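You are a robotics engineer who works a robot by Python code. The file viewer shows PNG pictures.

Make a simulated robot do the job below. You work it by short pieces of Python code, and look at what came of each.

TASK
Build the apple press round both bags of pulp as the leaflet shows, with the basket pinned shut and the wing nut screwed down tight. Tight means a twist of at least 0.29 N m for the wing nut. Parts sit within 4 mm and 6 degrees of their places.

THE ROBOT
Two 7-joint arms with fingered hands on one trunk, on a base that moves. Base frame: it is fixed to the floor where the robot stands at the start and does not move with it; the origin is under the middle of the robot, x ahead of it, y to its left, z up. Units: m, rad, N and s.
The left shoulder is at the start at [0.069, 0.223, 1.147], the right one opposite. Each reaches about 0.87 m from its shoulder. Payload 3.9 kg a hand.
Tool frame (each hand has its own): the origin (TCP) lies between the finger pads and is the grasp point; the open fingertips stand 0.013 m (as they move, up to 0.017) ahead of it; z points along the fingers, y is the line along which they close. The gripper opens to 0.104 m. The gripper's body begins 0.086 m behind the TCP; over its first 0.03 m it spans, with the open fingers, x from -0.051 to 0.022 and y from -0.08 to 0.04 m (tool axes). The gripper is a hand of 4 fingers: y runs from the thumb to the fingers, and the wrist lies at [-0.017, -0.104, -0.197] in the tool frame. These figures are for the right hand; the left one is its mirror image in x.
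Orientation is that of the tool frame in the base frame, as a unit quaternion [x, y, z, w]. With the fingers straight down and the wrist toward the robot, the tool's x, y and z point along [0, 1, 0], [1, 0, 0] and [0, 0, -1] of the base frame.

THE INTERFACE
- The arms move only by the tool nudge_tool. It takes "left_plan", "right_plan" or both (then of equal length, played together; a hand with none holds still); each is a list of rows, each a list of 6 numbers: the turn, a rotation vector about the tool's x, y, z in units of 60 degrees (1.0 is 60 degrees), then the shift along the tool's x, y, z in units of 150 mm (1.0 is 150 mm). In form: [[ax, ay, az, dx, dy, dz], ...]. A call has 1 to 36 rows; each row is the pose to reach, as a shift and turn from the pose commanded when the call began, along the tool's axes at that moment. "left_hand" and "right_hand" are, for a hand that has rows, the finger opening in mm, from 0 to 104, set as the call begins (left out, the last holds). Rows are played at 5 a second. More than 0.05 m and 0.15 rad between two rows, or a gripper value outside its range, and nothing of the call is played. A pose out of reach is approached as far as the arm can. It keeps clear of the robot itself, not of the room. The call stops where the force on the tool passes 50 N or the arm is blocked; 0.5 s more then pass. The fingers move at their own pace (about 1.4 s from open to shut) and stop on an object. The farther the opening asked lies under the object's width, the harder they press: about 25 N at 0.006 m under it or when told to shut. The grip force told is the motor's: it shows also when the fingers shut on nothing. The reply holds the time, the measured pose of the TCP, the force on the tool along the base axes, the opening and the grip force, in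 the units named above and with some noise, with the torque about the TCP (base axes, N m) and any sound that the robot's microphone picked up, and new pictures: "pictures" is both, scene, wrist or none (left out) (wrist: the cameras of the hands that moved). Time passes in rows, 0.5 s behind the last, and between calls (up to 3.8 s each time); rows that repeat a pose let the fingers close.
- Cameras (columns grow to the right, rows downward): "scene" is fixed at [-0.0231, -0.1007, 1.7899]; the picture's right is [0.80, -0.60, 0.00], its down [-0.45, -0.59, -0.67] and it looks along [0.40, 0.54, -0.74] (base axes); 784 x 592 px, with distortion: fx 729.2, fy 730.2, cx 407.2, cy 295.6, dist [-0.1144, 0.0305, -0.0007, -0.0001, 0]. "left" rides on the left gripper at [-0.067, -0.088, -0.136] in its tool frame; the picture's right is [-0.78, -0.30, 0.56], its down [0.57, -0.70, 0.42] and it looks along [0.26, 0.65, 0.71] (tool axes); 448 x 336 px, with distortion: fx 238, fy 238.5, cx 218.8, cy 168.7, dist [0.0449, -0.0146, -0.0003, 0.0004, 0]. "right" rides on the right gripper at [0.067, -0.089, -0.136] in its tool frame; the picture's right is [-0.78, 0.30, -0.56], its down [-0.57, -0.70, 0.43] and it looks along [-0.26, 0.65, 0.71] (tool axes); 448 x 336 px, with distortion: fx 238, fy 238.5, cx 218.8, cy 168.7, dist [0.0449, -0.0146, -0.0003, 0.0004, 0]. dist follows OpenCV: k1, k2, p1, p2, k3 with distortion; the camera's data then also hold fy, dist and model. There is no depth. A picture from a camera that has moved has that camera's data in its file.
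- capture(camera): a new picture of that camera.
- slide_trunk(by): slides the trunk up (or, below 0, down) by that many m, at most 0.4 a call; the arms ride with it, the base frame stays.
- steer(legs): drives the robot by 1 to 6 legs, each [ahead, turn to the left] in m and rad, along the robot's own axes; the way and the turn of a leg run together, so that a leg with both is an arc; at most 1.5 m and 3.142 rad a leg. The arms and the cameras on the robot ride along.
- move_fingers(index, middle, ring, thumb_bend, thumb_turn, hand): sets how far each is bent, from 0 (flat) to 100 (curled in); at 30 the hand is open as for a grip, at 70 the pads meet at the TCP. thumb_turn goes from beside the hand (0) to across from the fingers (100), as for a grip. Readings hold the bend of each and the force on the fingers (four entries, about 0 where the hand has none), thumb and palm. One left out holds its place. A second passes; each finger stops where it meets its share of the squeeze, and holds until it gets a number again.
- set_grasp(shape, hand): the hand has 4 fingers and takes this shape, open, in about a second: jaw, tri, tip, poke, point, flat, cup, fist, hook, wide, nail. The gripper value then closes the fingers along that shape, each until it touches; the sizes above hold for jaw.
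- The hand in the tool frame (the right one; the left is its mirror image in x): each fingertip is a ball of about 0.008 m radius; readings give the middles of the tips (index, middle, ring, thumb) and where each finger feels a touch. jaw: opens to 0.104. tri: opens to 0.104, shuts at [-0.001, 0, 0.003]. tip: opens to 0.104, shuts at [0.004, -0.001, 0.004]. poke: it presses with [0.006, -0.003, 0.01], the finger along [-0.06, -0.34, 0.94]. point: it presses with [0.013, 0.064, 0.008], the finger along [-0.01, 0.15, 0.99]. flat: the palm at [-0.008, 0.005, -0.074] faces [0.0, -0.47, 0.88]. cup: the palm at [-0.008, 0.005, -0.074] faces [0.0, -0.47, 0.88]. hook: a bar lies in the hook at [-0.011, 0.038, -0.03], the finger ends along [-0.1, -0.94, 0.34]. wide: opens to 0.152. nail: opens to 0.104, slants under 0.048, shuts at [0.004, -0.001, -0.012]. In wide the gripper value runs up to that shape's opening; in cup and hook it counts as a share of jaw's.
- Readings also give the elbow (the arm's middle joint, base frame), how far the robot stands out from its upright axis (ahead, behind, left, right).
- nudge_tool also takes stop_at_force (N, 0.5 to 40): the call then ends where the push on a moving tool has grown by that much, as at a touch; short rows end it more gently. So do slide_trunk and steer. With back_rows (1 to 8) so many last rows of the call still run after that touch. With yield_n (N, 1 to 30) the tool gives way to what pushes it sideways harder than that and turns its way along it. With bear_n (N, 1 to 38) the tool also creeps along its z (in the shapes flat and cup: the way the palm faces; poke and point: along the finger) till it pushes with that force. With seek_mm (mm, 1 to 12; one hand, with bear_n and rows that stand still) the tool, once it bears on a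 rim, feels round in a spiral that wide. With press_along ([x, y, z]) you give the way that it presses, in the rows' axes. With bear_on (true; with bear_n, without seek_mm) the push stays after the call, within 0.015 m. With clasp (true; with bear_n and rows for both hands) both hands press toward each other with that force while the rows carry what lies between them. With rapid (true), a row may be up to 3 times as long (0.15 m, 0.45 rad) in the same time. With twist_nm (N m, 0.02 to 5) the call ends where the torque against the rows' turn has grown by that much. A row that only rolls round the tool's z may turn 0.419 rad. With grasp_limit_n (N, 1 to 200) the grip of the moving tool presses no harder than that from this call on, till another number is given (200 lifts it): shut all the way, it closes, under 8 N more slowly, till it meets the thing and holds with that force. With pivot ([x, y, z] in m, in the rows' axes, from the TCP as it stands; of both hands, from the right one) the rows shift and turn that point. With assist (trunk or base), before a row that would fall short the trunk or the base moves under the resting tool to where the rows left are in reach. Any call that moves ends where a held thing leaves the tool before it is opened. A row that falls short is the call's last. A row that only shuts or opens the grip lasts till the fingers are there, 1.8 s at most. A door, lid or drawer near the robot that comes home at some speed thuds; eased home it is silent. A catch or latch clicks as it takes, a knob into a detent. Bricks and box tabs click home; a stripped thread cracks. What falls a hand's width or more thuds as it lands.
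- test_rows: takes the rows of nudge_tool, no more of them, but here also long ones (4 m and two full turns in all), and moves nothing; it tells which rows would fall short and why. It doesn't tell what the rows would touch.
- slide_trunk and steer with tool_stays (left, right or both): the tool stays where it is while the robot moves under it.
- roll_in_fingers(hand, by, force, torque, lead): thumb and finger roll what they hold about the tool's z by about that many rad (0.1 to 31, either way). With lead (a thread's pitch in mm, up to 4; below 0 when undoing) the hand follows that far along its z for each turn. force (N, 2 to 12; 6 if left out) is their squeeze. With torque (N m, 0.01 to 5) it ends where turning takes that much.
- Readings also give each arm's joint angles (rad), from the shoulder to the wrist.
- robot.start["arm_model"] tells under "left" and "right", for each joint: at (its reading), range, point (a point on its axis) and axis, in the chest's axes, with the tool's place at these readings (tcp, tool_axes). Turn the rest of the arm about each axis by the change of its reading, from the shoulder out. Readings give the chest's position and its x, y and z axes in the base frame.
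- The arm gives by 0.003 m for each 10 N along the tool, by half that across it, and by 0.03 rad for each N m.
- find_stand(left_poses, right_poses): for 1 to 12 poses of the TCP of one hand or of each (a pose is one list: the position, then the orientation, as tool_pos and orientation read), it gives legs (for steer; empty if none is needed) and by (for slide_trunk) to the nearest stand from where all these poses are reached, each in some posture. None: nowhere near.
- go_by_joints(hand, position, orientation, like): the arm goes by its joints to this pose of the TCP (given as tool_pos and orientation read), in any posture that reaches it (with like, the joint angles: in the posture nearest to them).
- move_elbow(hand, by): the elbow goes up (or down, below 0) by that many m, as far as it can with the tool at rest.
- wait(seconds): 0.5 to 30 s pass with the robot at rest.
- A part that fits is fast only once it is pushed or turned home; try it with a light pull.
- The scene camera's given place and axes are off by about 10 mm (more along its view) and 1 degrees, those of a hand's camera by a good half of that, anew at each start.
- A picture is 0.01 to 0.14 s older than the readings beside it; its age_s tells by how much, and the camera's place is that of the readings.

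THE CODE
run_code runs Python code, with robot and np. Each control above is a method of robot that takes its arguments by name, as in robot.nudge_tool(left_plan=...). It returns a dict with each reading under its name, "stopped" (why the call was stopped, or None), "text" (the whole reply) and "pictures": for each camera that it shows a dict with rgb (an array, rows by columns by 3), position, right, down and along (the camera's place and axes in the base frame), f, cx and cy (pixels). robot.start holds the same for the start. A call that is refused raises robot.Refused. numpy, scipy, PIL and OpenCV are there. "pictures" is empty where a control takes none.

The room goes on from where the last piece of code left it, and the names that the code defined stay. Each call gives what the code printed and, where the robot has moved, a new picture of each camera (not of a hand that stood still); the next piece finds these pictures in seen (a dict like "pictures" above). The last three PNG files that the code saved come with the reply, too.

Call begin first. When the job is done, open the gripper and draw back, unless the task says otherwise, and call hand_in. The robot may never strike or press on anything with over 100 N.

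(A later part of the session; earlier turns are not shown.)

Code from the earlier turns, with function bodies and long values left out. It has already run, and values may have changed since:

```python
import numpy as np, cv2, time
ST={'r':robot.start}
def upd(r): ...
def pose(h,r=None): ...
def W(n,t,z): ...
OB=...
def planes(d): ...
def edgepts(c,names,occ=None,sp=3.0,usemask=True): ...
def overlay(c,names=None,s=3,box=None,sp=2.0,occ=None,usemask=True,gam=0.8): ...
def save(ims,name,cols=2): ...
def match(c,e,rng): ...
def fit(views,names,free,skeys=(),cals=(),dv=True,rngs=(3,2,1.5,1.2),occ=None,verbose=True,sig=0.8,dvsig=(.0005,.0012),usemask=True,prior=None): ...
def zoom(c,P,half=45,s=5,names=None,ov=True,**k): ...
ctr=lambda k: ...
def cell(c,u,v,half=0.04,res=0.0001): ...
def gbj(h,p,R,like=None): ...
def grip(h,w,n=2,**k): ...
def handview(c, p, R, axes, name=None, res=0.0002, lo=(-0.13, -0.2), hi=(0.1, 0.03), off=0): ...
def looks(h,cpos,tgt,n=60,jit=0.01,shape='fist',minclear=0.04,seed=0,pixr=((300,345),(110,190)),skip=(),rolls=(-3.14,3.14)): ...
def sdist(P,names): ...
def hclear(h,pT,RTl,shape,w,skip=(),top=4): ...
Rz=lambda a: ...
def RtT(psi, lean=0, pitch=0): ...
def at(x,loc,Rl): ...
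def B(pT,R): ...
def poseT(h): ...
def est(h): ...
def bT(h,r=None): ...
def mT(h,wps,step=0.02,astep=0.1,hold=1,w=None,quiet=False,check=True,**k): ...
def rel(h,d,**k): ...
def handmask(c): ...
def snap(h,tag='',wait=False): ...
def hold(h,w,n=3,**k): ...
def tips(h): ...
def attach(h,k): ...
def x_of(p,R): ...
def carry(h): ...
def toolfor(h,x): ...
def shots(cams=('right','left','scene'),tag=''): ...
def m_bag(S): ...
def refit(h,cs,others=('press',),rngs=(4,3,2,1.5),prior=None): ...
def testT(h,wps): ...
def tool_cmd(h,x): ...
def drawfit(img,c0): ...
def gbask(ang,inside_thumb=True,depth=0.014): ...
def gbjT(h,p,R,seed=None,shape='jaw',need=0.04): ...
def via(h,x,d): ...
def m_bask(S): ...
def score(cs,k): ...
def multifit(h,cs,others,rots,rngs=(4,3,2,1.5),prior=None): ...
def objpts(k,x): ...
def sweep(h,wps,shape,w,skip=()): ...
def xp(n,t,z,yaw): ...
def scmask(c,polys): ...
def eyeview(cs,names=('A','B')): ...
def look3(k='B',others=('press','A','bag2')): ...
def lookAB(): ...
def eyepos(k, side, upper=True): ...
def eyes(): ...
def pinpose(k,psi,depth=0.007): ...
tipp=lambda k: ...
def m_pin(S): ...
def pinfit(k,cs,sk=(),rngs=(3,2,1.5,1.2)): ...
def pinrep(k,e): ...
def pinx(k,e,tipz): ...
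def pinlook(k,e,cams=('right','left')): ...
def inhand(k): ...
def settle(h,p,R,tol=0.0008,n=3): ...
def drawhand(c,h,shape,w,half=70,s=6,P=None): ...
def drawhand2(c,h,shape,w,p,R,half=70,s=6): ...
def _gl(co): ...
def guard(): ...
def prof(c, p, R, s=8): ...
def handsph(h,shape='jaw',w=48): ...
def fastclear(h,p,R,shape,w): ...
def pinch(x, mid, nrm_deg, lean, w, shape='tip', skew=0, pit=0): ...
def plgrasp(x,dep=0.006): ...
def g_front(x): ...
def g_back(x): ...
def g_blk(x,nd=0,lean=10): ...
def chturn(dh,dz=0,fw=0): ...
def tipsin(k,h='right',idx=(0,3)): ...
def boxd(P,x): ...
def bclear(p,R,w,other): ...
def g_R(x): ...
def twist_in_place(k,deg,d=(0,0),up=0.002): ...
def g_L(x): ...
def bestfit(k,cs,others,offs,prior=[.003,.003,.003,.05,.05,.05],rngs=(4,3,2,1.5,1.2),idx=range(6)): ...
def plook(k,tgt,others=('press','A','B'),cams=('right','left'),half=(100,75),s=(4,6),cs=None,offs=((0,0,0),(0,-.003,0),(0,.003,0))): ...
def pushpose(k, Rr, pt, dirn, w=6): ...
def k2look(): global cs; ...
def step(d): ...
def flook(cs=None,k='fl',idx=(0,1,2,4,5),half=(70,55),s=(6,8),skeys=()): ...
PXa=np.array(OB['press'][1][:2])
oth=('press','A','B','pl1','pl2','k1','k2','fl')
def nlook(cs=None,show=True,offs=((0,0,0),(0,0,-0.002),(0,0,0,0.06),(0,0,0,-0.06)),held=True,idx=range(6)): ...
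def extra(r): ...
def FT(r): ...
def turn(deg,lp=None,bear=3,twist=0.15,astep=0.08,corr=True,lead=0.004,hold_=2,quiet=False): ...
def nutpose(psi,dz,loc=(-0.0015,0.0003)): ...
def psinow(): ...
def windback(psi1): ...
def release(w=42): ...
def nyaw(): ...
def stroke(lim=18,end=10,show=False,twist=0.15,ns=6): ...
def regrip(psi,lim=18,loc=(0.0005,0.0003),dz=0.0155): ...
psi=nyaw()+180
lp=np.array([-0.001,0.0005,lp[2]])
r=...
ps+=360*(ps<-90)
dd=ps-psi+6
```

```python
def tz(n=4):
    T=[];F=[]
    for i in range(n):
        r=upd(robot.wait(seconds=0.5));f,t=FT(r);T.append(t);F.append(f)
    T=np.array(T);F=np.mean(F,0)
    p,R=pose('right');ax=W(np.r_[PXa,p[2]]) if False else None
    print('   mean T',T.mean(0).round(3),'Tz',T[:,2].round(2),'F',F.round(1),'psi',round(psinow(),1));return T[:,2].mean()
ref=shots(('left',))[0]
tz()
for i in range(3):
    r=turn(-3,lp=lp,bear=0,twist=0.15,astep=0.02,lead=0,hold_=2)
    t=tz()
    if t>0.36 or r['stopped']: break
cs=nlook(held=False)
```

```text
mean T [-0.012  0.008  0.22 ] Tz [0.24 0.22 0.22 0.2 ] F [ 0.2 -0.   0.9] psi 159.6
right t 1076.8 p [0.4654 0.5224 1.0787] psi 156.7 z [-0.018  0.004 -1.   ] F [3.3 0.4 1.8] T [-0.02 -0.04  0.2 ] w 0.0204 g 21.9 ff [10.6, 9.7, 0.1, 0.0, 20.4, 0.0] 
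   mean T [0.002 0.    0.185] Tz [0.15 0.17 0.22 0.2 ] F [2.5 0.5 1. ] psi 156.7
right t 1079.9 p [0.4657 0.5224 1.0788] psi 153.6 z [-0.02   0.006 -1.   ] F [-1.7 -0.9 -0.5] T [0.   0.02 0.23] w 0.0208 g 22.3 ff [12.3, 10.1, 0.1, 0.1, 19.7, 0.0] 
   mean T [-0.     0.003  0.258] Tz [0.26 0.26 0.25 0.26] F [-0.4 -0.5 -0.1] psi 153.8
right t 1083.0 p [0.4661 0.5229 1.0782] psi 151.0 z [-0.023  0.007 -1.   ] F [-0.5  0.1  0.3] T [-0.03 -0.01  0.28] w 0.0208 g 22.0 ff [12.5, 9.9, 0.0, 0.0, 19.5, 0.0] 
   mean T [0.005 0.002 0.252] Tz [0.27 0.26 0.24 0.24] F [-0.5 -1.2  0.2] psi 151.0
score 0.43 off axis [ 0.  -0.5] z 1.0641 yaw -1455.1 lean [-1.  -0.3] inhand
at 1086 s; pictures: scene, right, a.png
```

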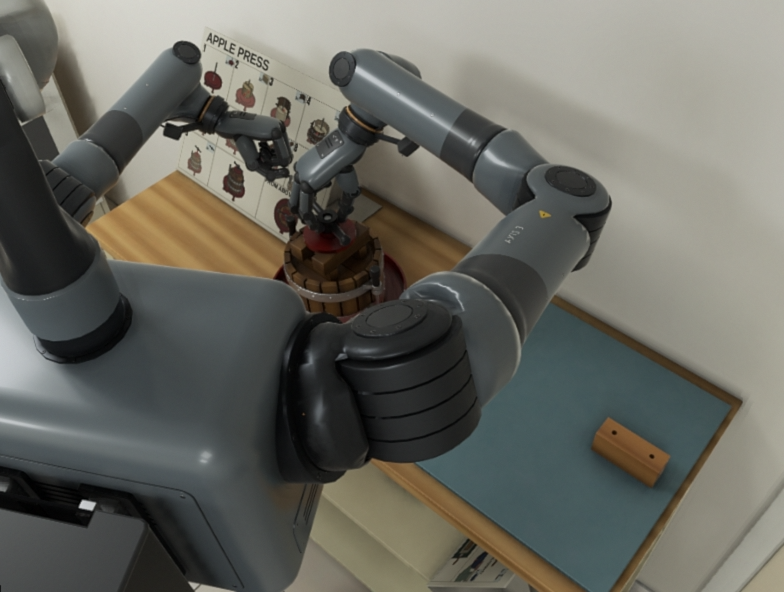

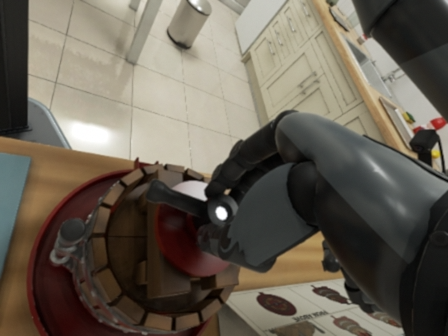

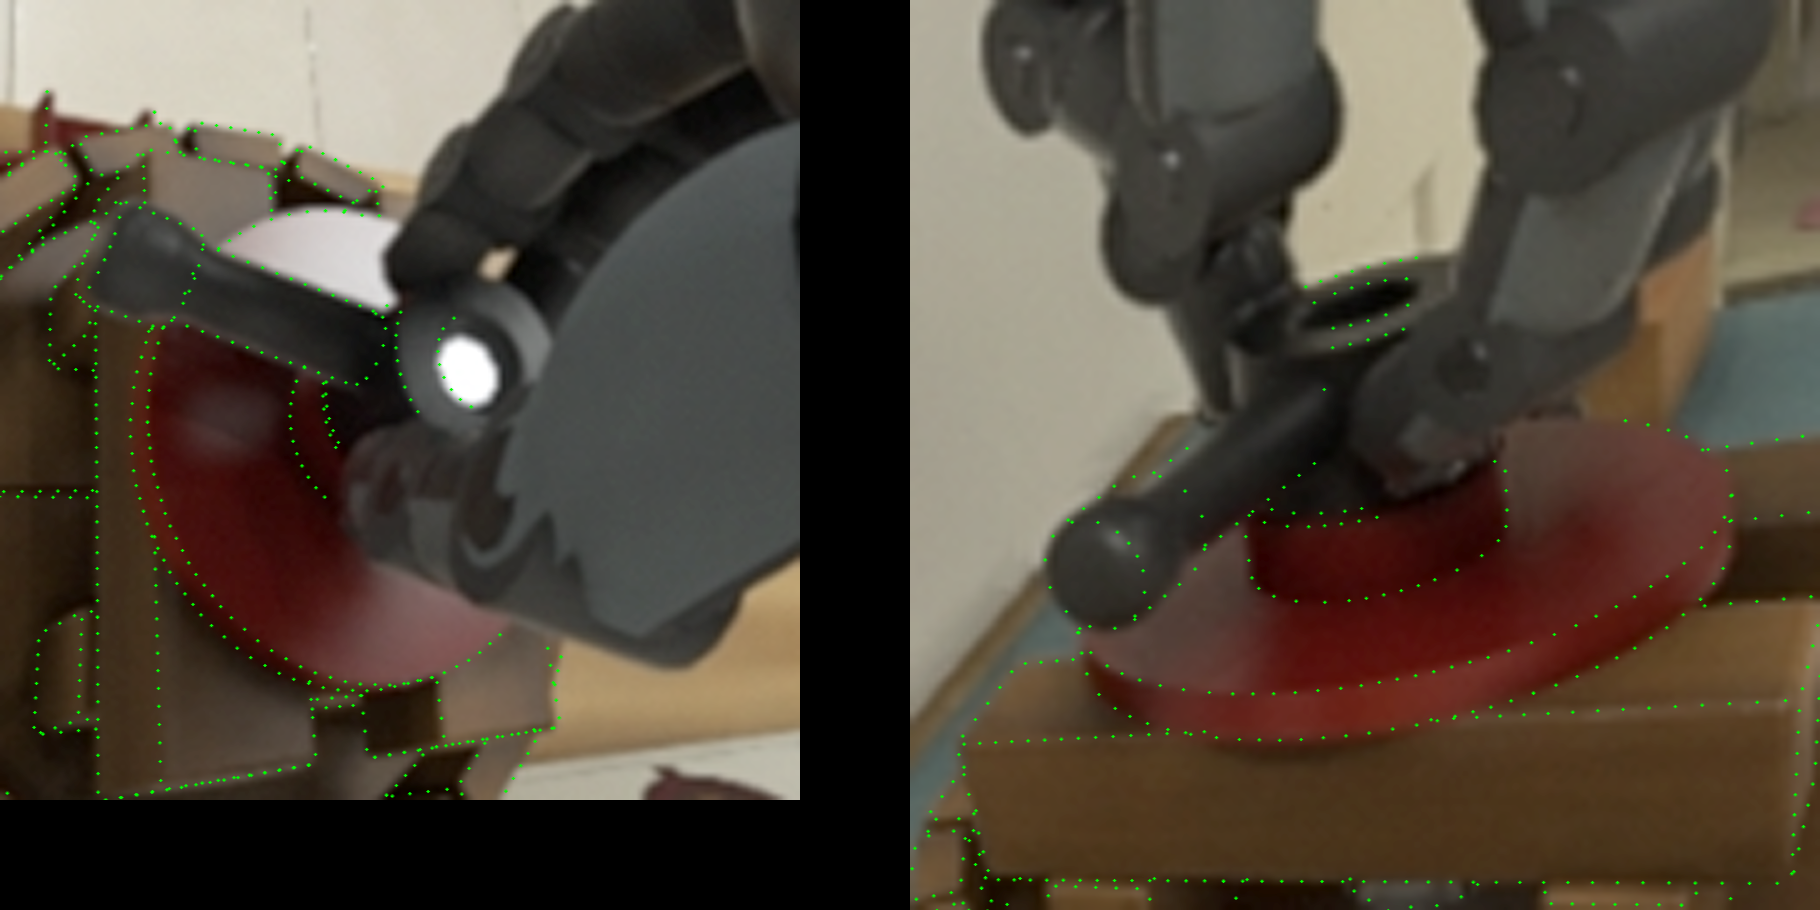

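```python
LOG=[]
for i in range(4):
    r=turn(-3,lp=lp,bear=0,twist=0.15,astep=0.02,lead=0,hold_=2,quiet=True)
    t=tz()
    OB['nut'][1][3]-=np.radians(2)
    cs=nlook(held=False,show=True,offs=((0,0,0),(0,0,0,0.03),(0,0,0,-0.03)))
    LOG.append((psinow(),np.degrees(OB['nut'][1][3]),t))
    if t>0.37 or r['stopped']: break
print(np.round(LOG,2));bT('right')
```

```text
mean T [0.005 0.032 0.292] Tz [0.3  0.29 0.31 0.27] F [-1.4 -2.1 -0. ] psi 148.0
score 0.41 off axis [ 0.2 -1. ] z 1.0638 yaw -1457.2 lean [-2.3  0.3] inhand  
   mean T [0.    0.002 0.295] Tz [0.29 0.26 0.31 0.32] F [-0.5 -0.6  0. ] psi 144.9
score 0.39 off axis [ 0.  -0.7] z 1.064 yaw -1458.4 lean [-1.1  0. ] inhand  
   mean T [-0.008  0.    -0.015] Tz [ 0.09  0.02 -0.05 -0.12] F [-1.9 -2.6  0.1] psi 141.2
score 0.40 off axis [ 0.  -0.1] z 1.0638 yaw -1459.1 lean [-1.1 -0.1] inhand  
   mean T [-0.005  0.01  -0.23 ] Tz [-0.22 -0.23 -0.26 -0.21] F [-2.  -5.  -0.1] psi 137.9
score 0.40 off axis [-0.4  1.5] z 1.0633 yaw -1458.4 lean [-1.6 -1.6] inhand  
[[  148.05 -1457.2      0.29]
 [  144.9  -1458.36     0.3 ]
 [  141.18 -1459.1     -0.02]
 [  137.9  -1458.44    -0.23]]
right t 1100.1 p [0.4631 0.519  1.0789] psi 137.9 z [-0.017  0.013 -1.   ] F [-3.1 -5.   0. ] T [-0.02  0.01 -0.22] w 0.0217 g 22.1 ff [4.2, 17.4, 0.0, 0.1, 24.8, 0.1]
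at 1100 s; pictures: scene, right, a.png
```

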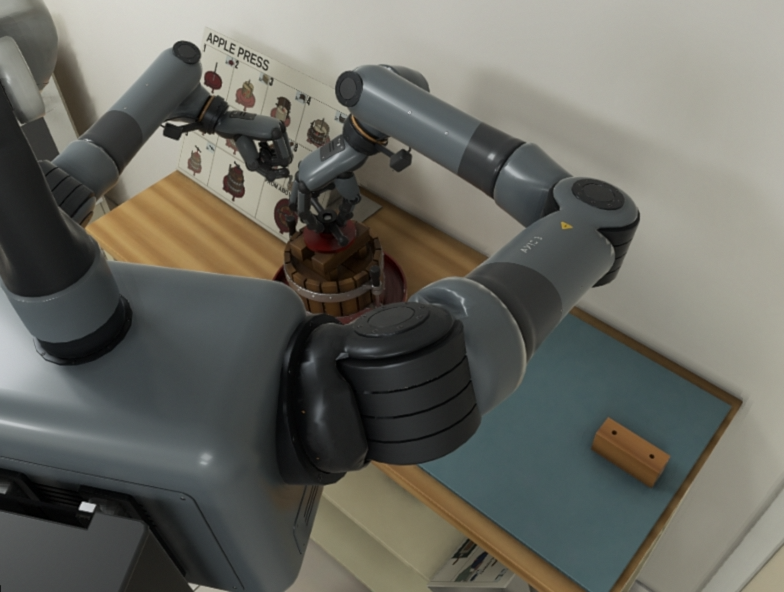

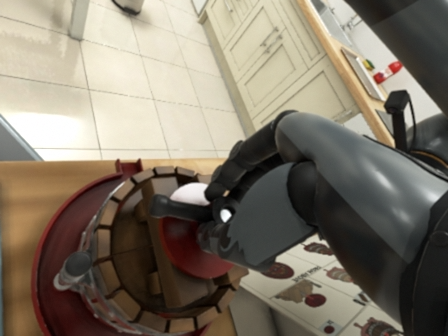

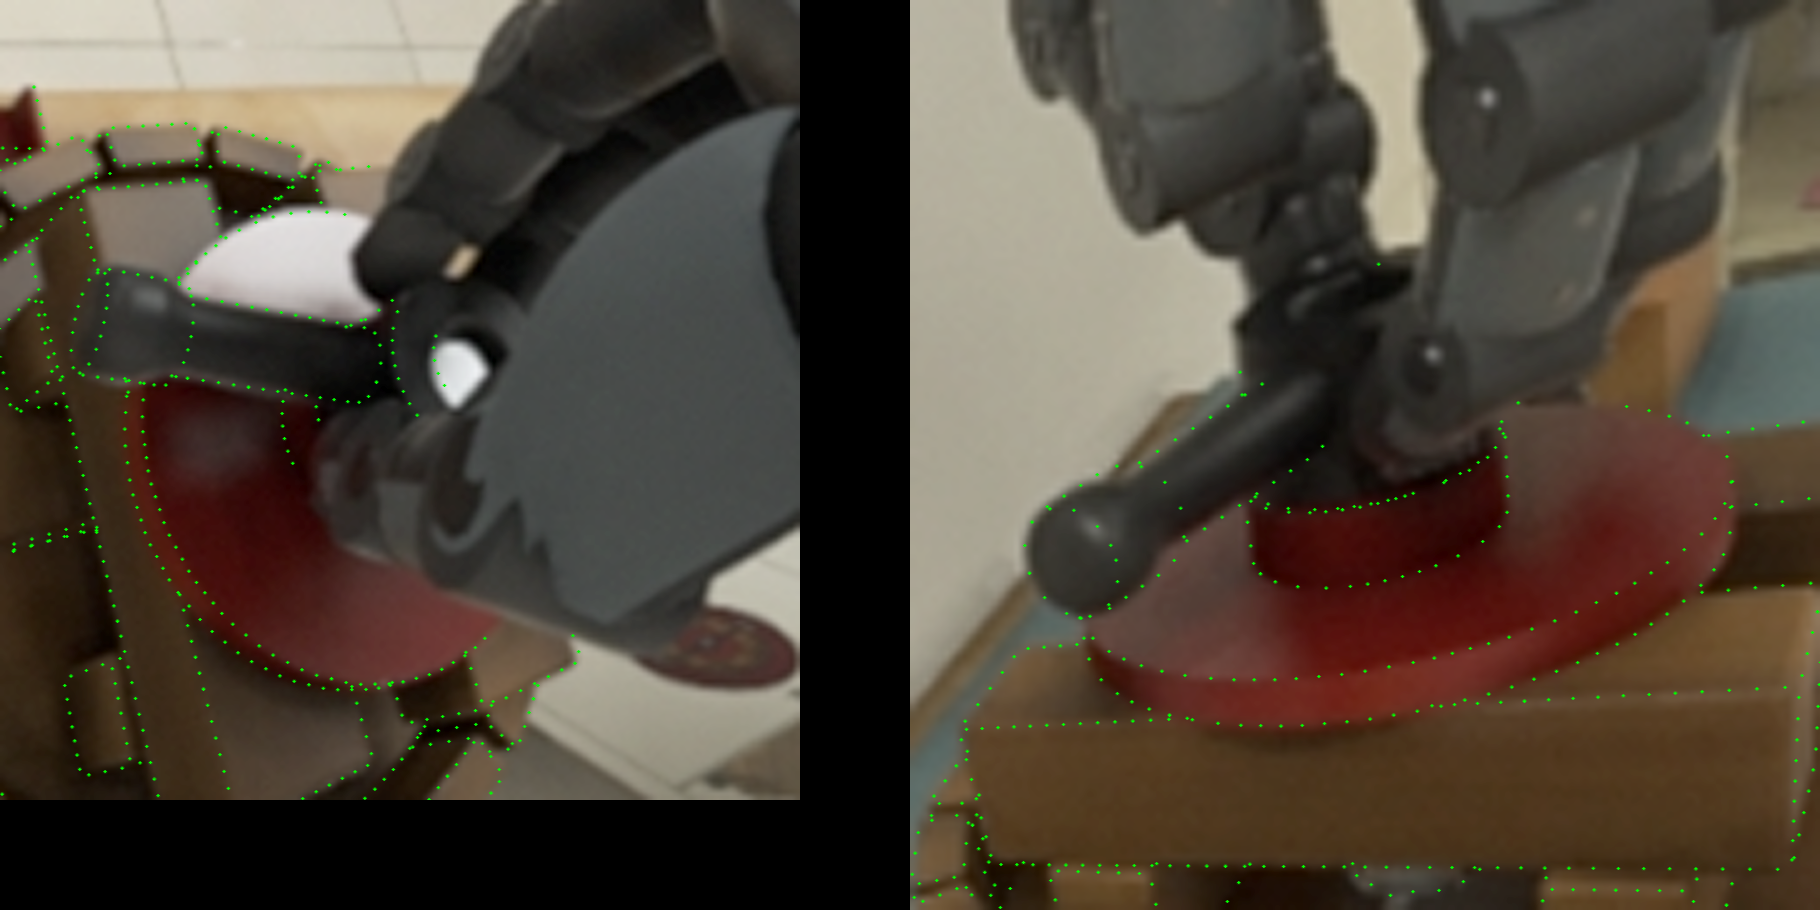

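```python
print(ST['r']['right_fingertips'],ST['r']['right_touch'],ST['r']['right_bend'])
release(44);bT('right')
p,R=est('right');mT('right',[(np.r_[p[:2],OB['nut'][1][2]+0.05],R)],step=0.012,hold=2,stop_at_force=3)
cs=nlook(held=False,offs=((0,0,0),(0,0,0,0.03),(0,0,0,-0.03)))
print(ST['r']['right_fingertips'],ST['r']['right_bend'])
tz()
```

```text
[[0.0082, 0.0159, 0.0023], [-0.0112, 0.0216, 0.0046], [-0.0298, -0.0039, -0.0649], [0.0, -0.0168, 0.0014]] [[0.0051, 0.0115, 0.0025], [-0.0094, 0.0155, 0.0045], None, [-0.0022, -0.0124, 0.0018]] [65.0, 60.0, 100.0, 62.0, 100.0]
right t 1103.5 p [0.4616 0.518  1.079 ] psi 137.0 z [-0.021  0.014 -1.   ] F [-0.1  0.1 -0.1] T [ 0.02  0.03 -0.01] w 0.0433 g 0.0 ff [0.0, 0.0, 0.0, 0.1, 0.0, 0.0] 
right t 1105.5 p [0.4631 0.5218 1.1133] psi 138.5 z [-0.021  0.014 -1.   ] F [ 0.2 -0.4 -0.5] T [ 0.01  0.04 -0.01] w 0.0433 g 0.1 ff [0.0, 0.1, 0.1, 0.0, 0.0, 0.0] 
score 0.49 off axis [ 0.2 -0.2] z 1.064 yaw -1455.6 lean [-0.7 -0.4] inhand  
[[0.0084, 0.0291, 0.0046], [-0.0109, 0.0298, 0.0035], [-0.0308, -0.0061, -0.0539], [0.0003, -0.0302, 0.003]] [53.0, 53.0, 95.0, 52.0, 100.0]
   mean T [-0.008 -0.005  0.   ] Tz [-0.01  0.    0.    0.01] F [ 0.1 -0.1  0. ] psi 138.5
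at 1108 s; pictures: scene, right, a.png
```

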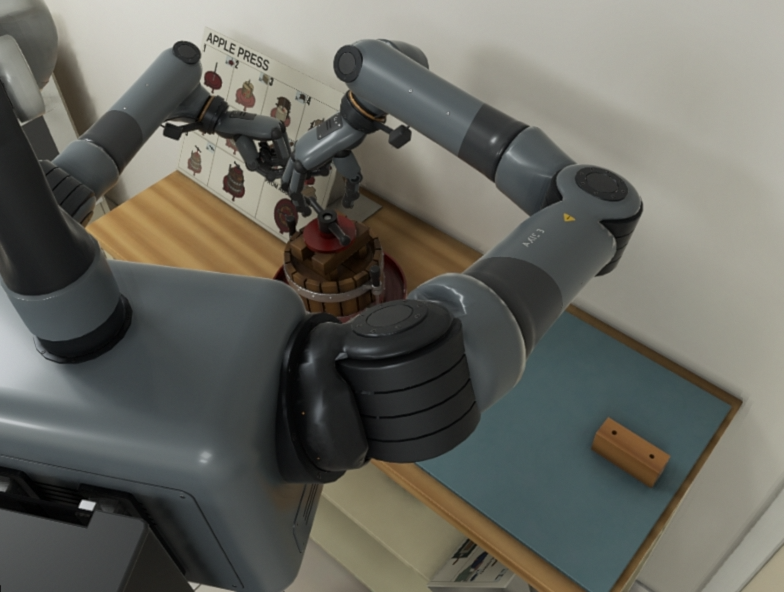

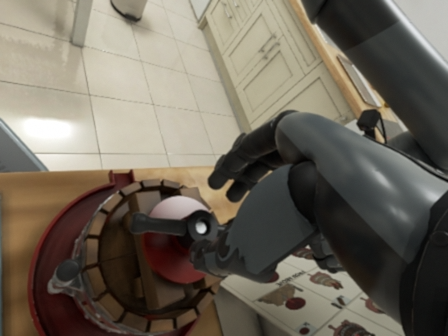

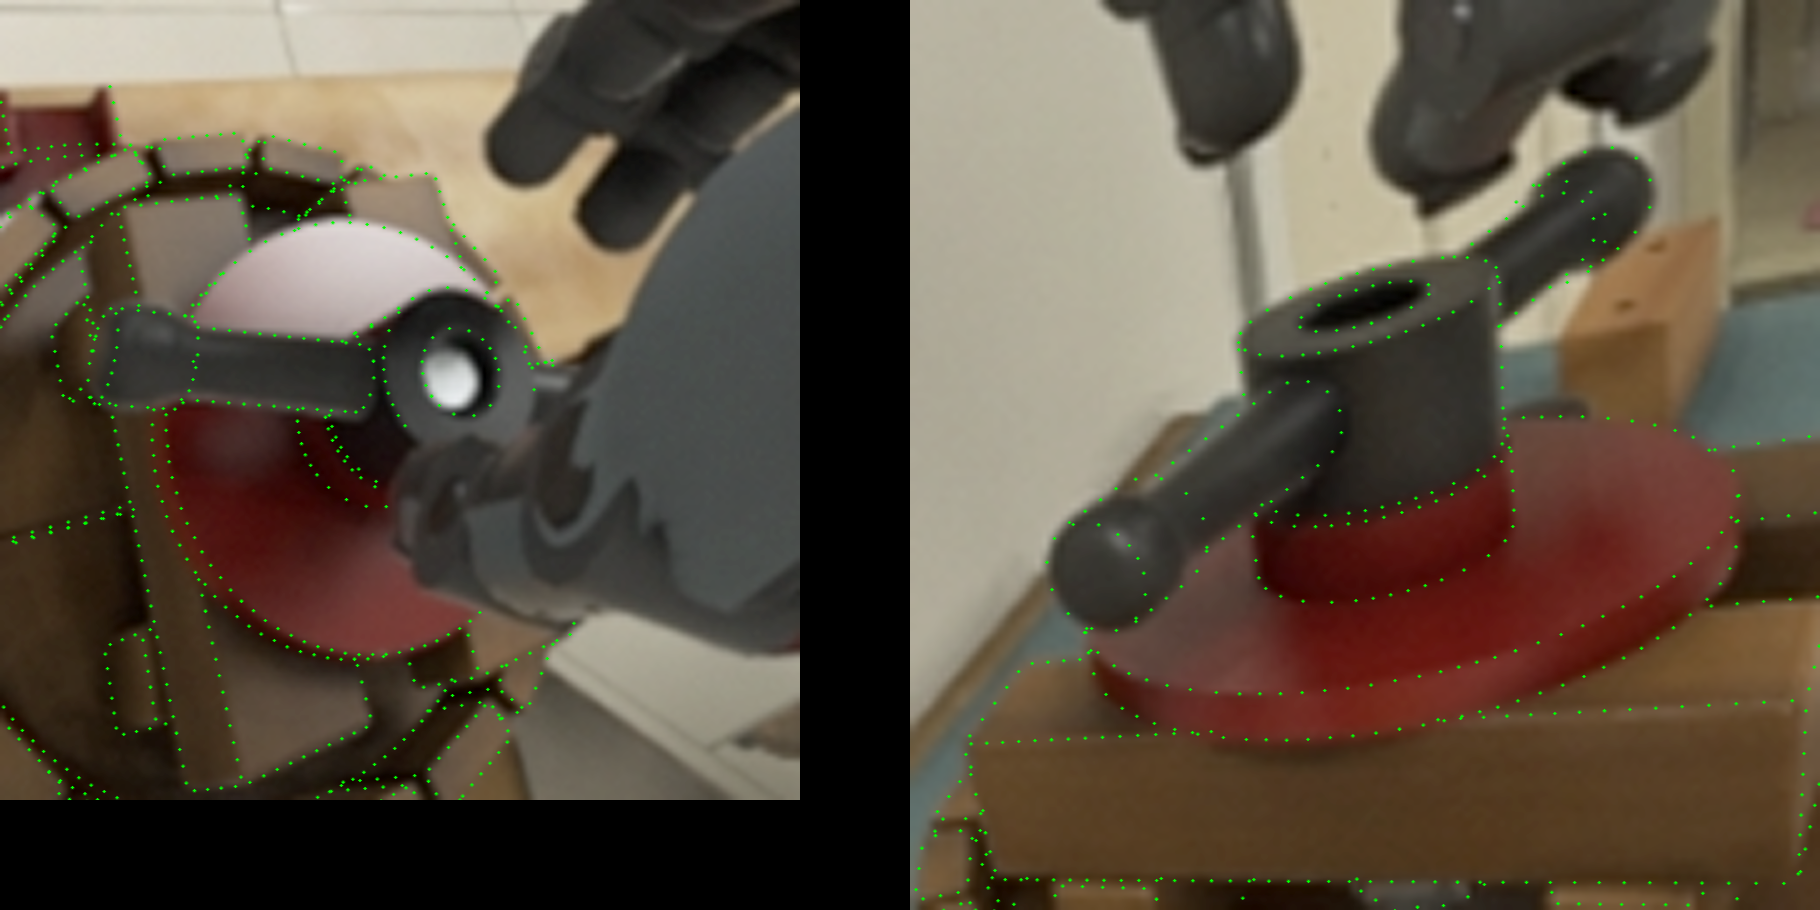

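```python
wingdir=nyaw()+90;print('wing dir',wingdir)
locw=(-0.0056,0.0)
pa,Ra=nutpose(wingdir+45,0.05,locw);pb,Rb=nutpose(wingdir+45,0.011,locw)
print(pb,hclear('right',pb,Rb,'tri',60))
mT('right',[(pa,Ra)],astep=0.1,hold=4,w=60)
r=mT('right',[(pb,Rb)],step=0.008,hold=2,stop_at_force=3)
if not r['stopped']: settle('right',pb,Rb)
print(ST['r']['right_fingertips'])
cs=nlook(held=False,offs=((0,0,0),(0,0,0,0.03),(0,0,0,-0.03)))
```

```text
wing dir 74.44032656539366
[0.4603 0.5216 1.075 ] [(8.3, 'nut', [1.0, -40.0, -3.0]), (9.9, 'fl', [0.0, -44.0, 7.0]), (17.8, 'k2', [0.0, -44.0, 7.0]), (18.5, 'k1', [10.0, 43.0, 9.0])]
right t 1109.8 p [0.4605 0.5229 1.1152] psi 119.7 z [-0.009  0.017 -1.   ] F [-0.2 -0.3  0.4] T [-0.01 -0.01 -0.02] w 0.0577 g 0.0 ff [0.1, 0.1, 0.1, 0.0, 0.0, 0.0] 
right t 1111.9 p [0.4633 0.5214 1.075 ] psi 119.7 z [-0.011  0.017 -1.   ] F [ 0.2  0.7 -0.5] T [-0.    0.03 -0.02] w 0.0577 g 0.0 ff [0.0, 0.0, 0.0, 0.1, 0.0, 0.1] 
right t 1114.0 p [0.4618 0.5206 1.0746] psi 119.6 z [-0.009  0.017 -1.   ] F [-0.  -0.7  0.3] T [0.01 0.04 0.  ] w 0.0577 g 0.0 ff [0.0, 0.0, 0.0, 0.1, 0.0, 0.1] 
[[0.0108, 0.0369, 0.004], [-0.0106, 0.0366, 0.0032], [-0.0308, -0.0061, -0.0539], [0.0003, -0.0372, 0.0034]]
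score 0.33 off axis [ 0.6 -2.6] z 1.0649 yaw -1456.1 lean [-0.7  1.8] inhand
at 1115 s; pictures: scene, right, a.png
```

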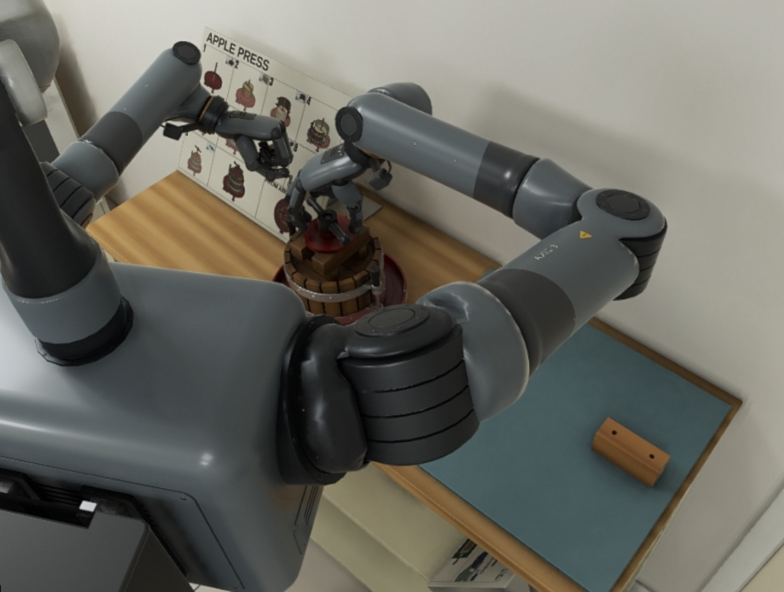

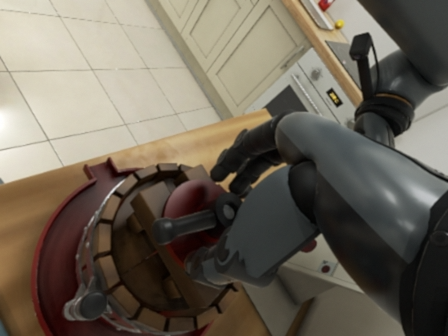

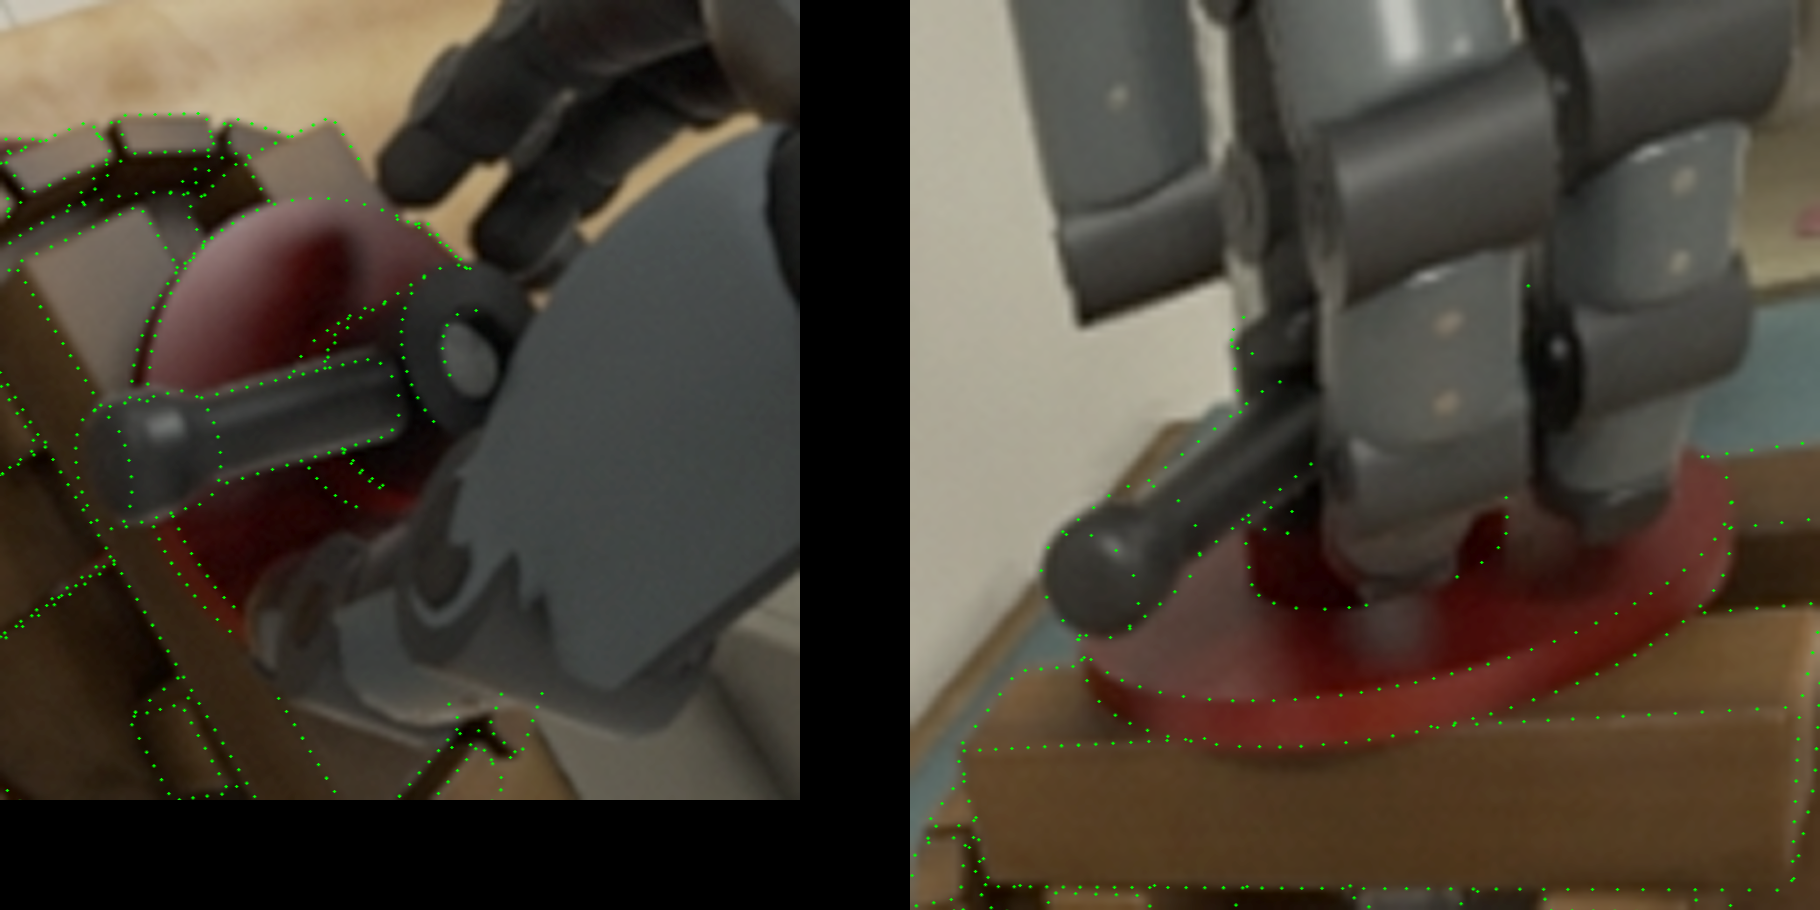

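```python
OB['nut'][1][:]=[*PXa,1.064,np.radians(-1455.6),0,0]
lpw=np.array([-0.0056,0.0,0.0])
def tax(n=3):
    T=[];F=[]
    for i in range(n):
        r=upd(robot.wait(seconds=0.5));f,t=FT(r);T.append(t);F.append(f)
    T=np.array(T);F=np.mean(F,0);p,R=pose('right');d=-R.apply(lpw)
    ta=T[:,2].mean()+np.cross(d,F)[2]
    print('   psi %.1f Taxis %.3f'%(psinow(),ta),'Tz',T[:,2].round(2),'F',F.round(1),'ff',r['right_finger forces'],'w',r['right_width']);return ta,F
r=turn(-11,lp=lpw,bear=0,twist=0.08,astep=0.025,lead=0,corr=False)
ta,F=tax()
for i in range(6):
    if ta>0.2 or np.linalg.norm(F[:2])>3.5: break
    r=turn(-2,lp=lpw,bear=0,twist=0.15,astep=0.015,lead=0,quiet=True);ta,F=tax()
cs=nlook(held=False,idx=[3],offs=((0,0,0),(0,0,0,0.03),(0,0,0,-0.03)))
print(ST['r']['right_fingertips'],ST['r']['right_touch'])
```

```text
right t 1116.6 p [0.4609 0.5211 1.0752] psi 108.7 z [-0.009  0.018 -1.   ] F [-0.6  0.5  0.9] T [ 0.02 -0.    0.02] w 0.0577 g 0.1 ff [0.0, 0.0, 0.0, 0.1, 0.1, 0.0] 
   psi 108.9 Taxis -0.004 Tz [-0.02  0.02 -0.01] F [-0.1  0.1  0.1] ff [0.0, 0.1, 0.1, 0.1, 0.0, 0.0] w 0.0577
   psi 107.1 Taxis 0.020 Tz [0.04 0.02 0.  ] F [ 0.  -0.  -0.3] ff [0.0, 0.0, 0.1, 0.0, 0.0, 0.1] w 0.0577
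   psi 104.7 Taxis 0.009 Tz [0.   0.   0.03] F [-0.   0.1  0.2] ff [0.0, 0.1, 0.0, 0.0, 0.0, 0.1] w 0.0577
   psi 102.8 Taxis 0.022 Tz [0.01 0.06 0.  ] F [-0.9 -0.  -0.3] ff [0.0, 0.8, 0.0, 0.0, 0.0, 0.1] w 0.059
   psi 101.0 Taxis 0.048 Tz [0.05 0.04 0.06] F [-1.3 -0.2 -0.5] ff [0.0, 1.2, 0.0, 0.1, 0.0, 0.0] w 0.0581
right t 1130.8 p [0.46   0.522  1.0738] psi 99.2 z [-0.002  0.018 -1.   ] F [-0.4  0.4  0.4] T [-0.01 -0.01  0.15] w 0.0518 g 5.6 ff [0.0, 2.9, 0.1, 0.1, 3.0, 0.0] STOP: stopped in row 5 (right hand): the torque grew by the amount asked; the commanded pose is now the measured one
    ['stopped in row 5 (right hand): the torque grew by the amount asked; the commanded pose is now the measured one']
   TEXT: ['stopped in row 5 (right hand): the torque grew by the amount asked; the commanded pose is now the measured one']
   psi 99.2 Taxis 0.116 Tz [0.15 0.12 0.08] F [-0.4 -0.1 -0. ] ff [0.1, 1.1, 0.1, 0.0, 0.8, 0.1] w 0.0577
   psi 97.3 Taxis 0.184 Tz [0.17 0.23 0.18] F [-0.9  1.5  0. ] ff [0.1, 2.8, 0.1, 0.0, 2.1, 0.0] w 0.0588
score 0.41 off axis [0. 0.] z 1.064 yaw -1456.6 lean [0. 0.] inhand  
[[0.0096, 0.0374, 0.0051], [-0.0117, 0.0386, 0.004], [-0.0301, -0.0068, -0.0552], [-0.002, -0.0379, 0.0033]] [None, [-0.0163, 0.0377, 0.0013], None, [0.0046, -0.0363, -0.0023]]
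at 1136 s; pictures: scene, right, a.png
```

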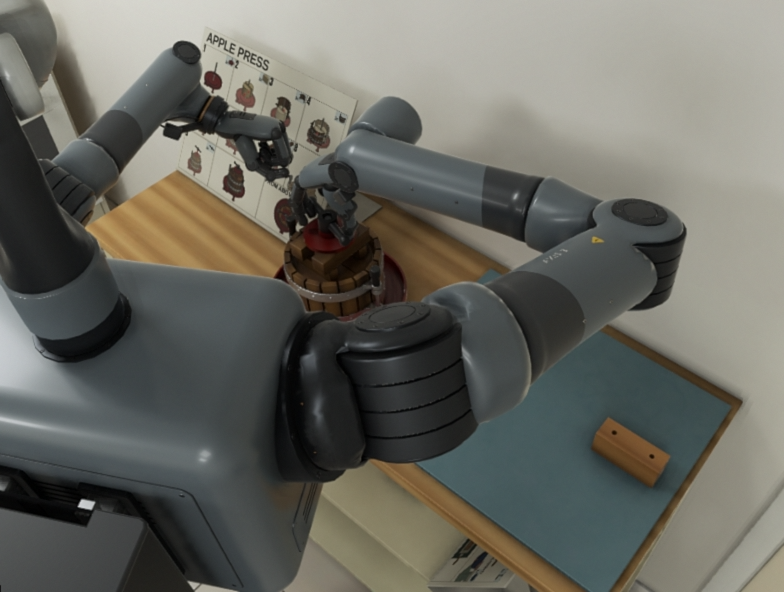

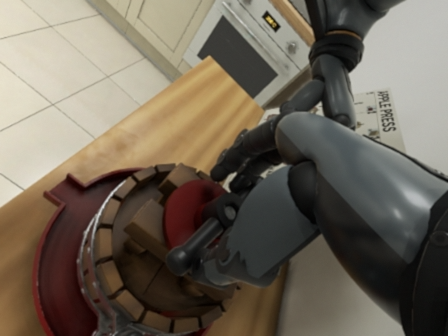

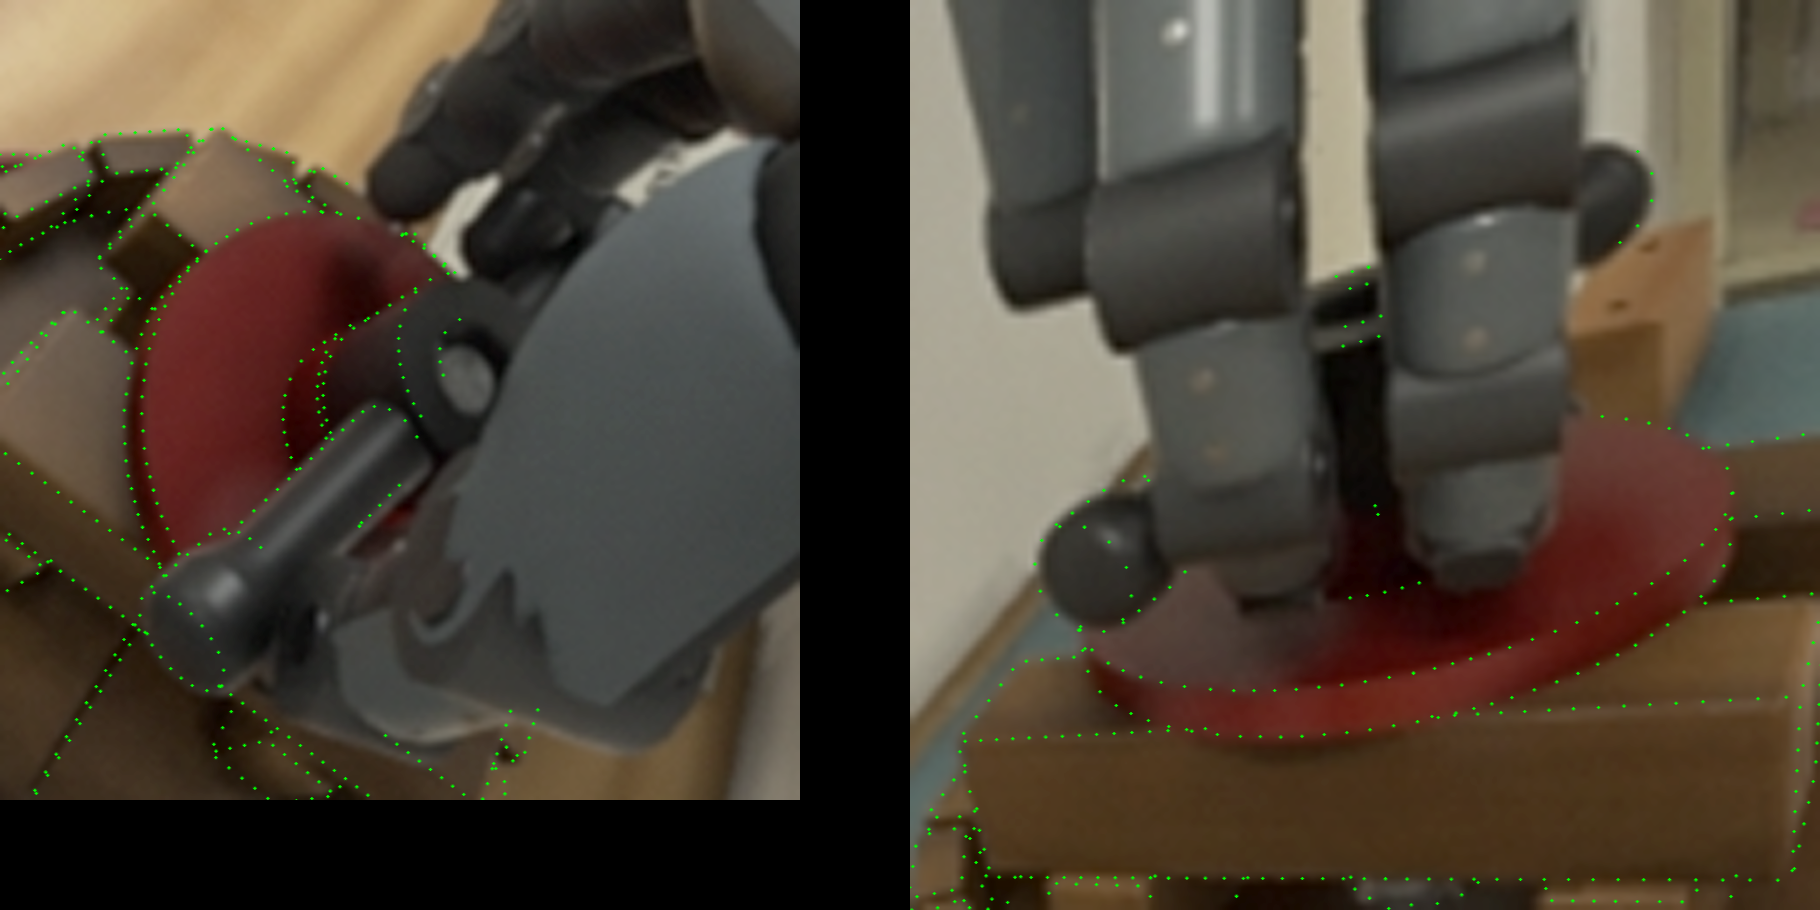

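```python
def tight(n,goal,deg=-2):
    for i in range(n):
        r=turn(deg,lp=lpw,bear=0,twist=0.2,astep=0.015,lead=0,quiet=True);extra(r) if 'sound' in r['text'] else None
        ta,F=tax()
        cs=nlook(held=False,idx=[3],offs=((0,0,0),(0,0,0,-0.03)))
        LOG.append((psinow(),np.degrees(OB['nut'][1][3]),ta))
        if ta>goal or np.linalg.norm(F[:2])>3.5 or ta<0.1: break
    print(ST['r']['right_fingertips'],ST['r']['right_touch'])
    return cs
cs=tight(5,0.38)
```

```text
psi 95.6 Taxis 0.313 Tz [0.33 0.31 0.32] F [-2.3  0.6  0.1] ff [0.0, 4.8, 0.1, 0.1, 2.5, 0.0] w 0.0592
score 0.39 off axis [0. 0.] z 1.064 yaw -1457.6 lean [0. 0.] inhand  
   psi 93.5 Taxis 0.277 Tz [0.29 0.28 0.27] F [0.2 0.6 0.1] ff [0.0, 3.3, 0.0, 0.0, 3.6, 0.0] w 0.0593
score 0.36 off axis [0. 0.] z 1.064 yaw -1459.4 lean [0. 0.] inhand  
   psi 91.6 Taxis 0.331 Tz [0.32 0.35 0.32] F [-0.3 -0.3 -0.1] ff [0.0, 4.4, 0.0, 0.0, 3.8, 0.0] w 0.0599
score 0.38 off axis [0. 0.] z 1.064 yaw -1460.7 lean [0. 0.] inhand  
   psi 89.7 Taxis 0.346 Tz [0.37 0.36 0.32] F [-2.   0.3  0.1] ff [0.0, 5.4, 0.0, 0.0, 3.3, 0.1] w 0.0597
score 0.39 off axis [0. 0.] z 1.064 yaw -1462.4 lean [0. 0.] inhand  
   psi 87.8 Taxis 0.367 Tz [0.38 0.37 0.35] F [-1.  -0.2 -0.2] ff [0.1, 4.9, 0.1, 0.0, 4.2, 0.1] w 0.0598
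score 0.39 off axis [0. 0.] z 1.064 yaw -1464.3 lean [0. 0.] inhand  
[[0.0096, 0.0374, 0.0051], [-0.0109, 0.0387, 0.0047], [-0.0301, -0.0068, -0.0552], [-0.0033, -0.0388, 0.0017]] [None, [-0.0165, 0.039, 0.0003], None, [0.0032, -0.0379, -0.0022]]
at 1152 s; pictures: scene, right, a.png
```

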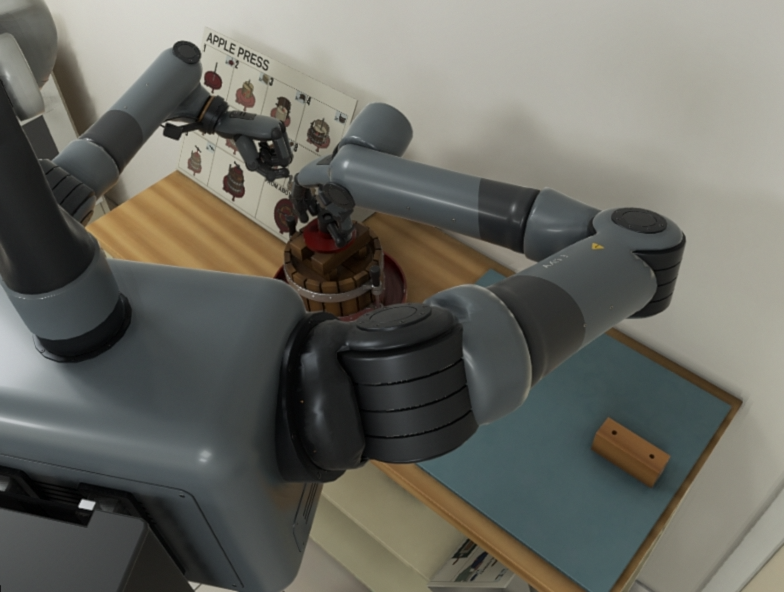

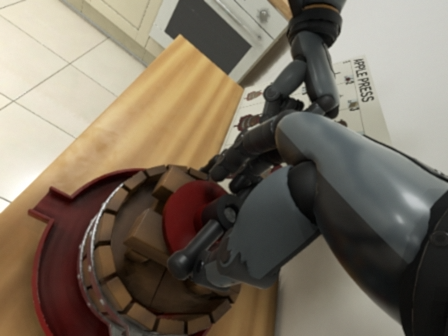

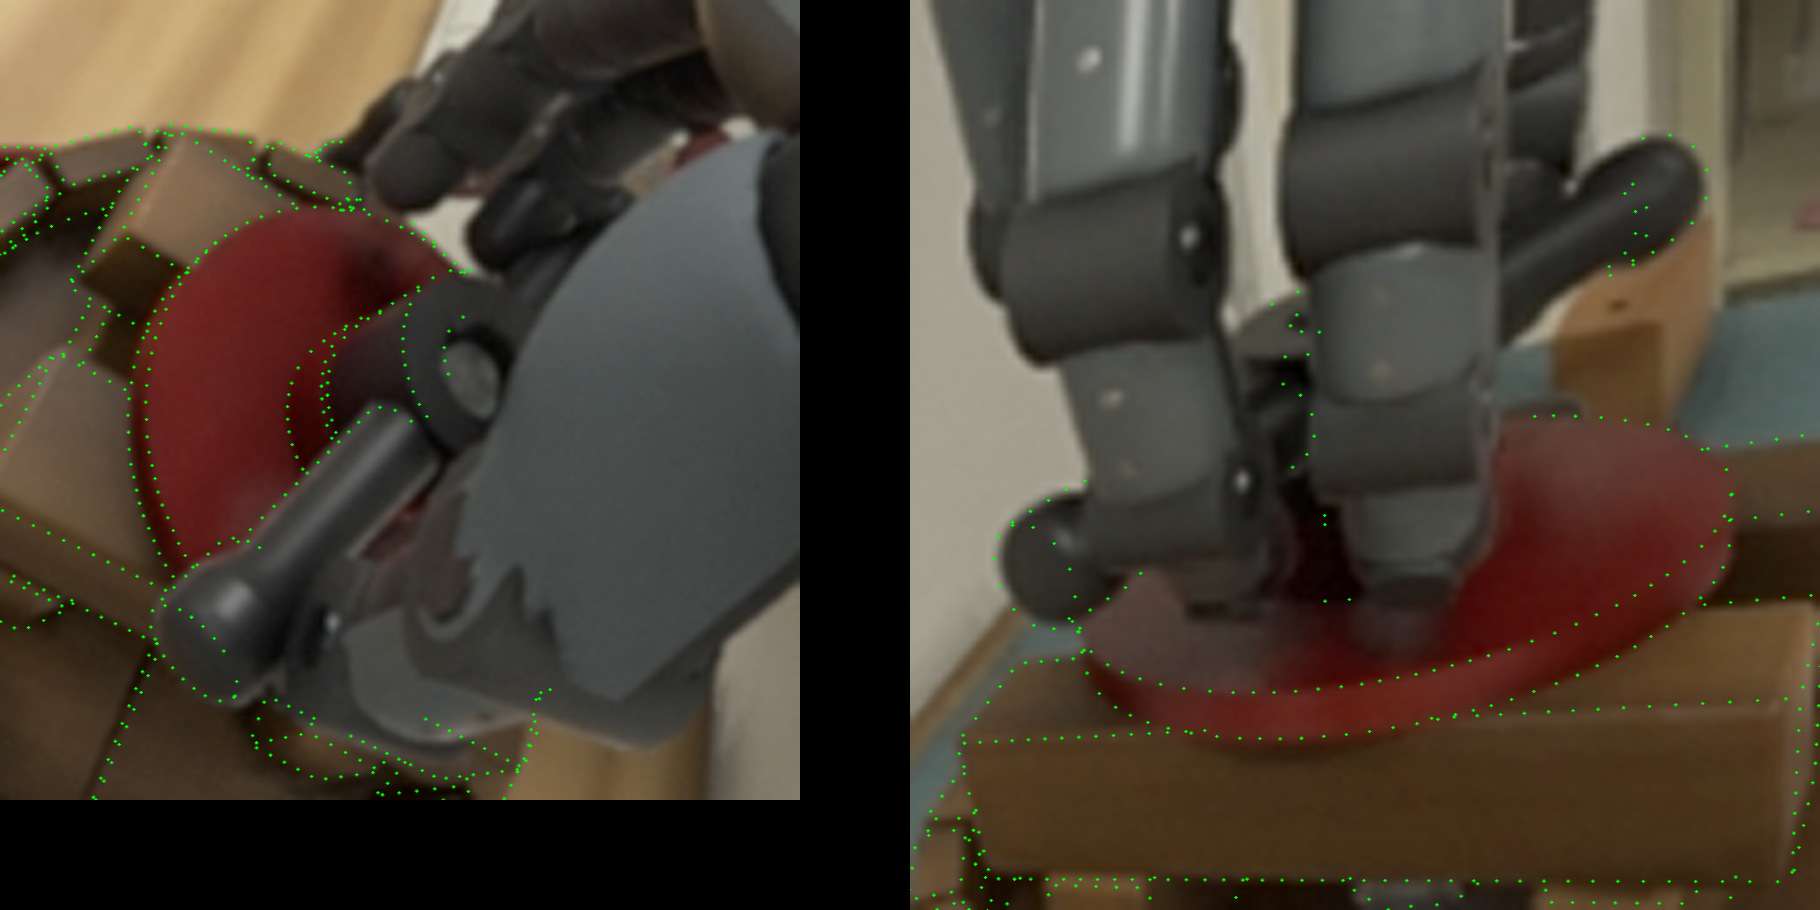

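```python
from PIL import Image
now=shots(('left',))[0]
a=np.array(ref['rgb']).astype(float);b=np.array(now['rgb']).astype(float)
ga=a.mean(2);gb=b.mean(2)
im=np.dstack([ga,gb,gb]);im=np.clip(im*1.5,0,255).astype(np.uint8)
d=np.clip(128+(gb-ga)*5,0,255).astype(np.uint8)
o=np.hstack([im,np.dstack([d]*3)])
Image.fromarray(o).resize((o.shape[1]*2,o.shape[0]*2),Image.LANCZOS).save('a.png')
print(np.round(LOG,2))
print({k:np.round(OB[k][1],4) for k in oth})
```

```text
[[  148.05 -1457.2      0.29]
 [  144.9  -1458.36     0.3 ]
 [  141.18 -1459.1     -0.02]
 [  137.9  -1458.44    -0.23]
 [   95.6  -1457.62     0.31]
 [   93.51 -1459.42     0.28]
 [   91.55 -1460.7      0.33]
 [   89.7  -1462.41     0.35]
 [   87.75 -1464.32     0.37]]
{'press': array([0.465 , 0.525 , 0.9137, 0.0078, 0.    , 0.    ]), 'A': array([0.464 , 0.5236, 0.9111, 0.0237, 0.    , 0.    ]), 'B': array([ 0.464 ,  0.5237,  0.911 , -3.1074,  0.    ,  0.    ]), 'pl1': array([ 0.463 ,  0.5255,  0.9858, -3.1225, -0.005 ,  0.0046]), 'pl2': array([ 0.4643,  0.5254,  0.9863, -0.0119,  0.0045, -0.0004]), 'k1': array([0.4639, 0.5488, 1.0208, 0.0237, 0.    , 0.    ]), 'k2': array([0.4647, 0.5011, 1.0206, 0.0256, 0.    , 0.    ]), 'fl': array([ 0.4652,  0.525 ,  1.0456,  0.    , -0.0067, -0.0038])}
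at 1153 s; pictures: scene, a.png
```

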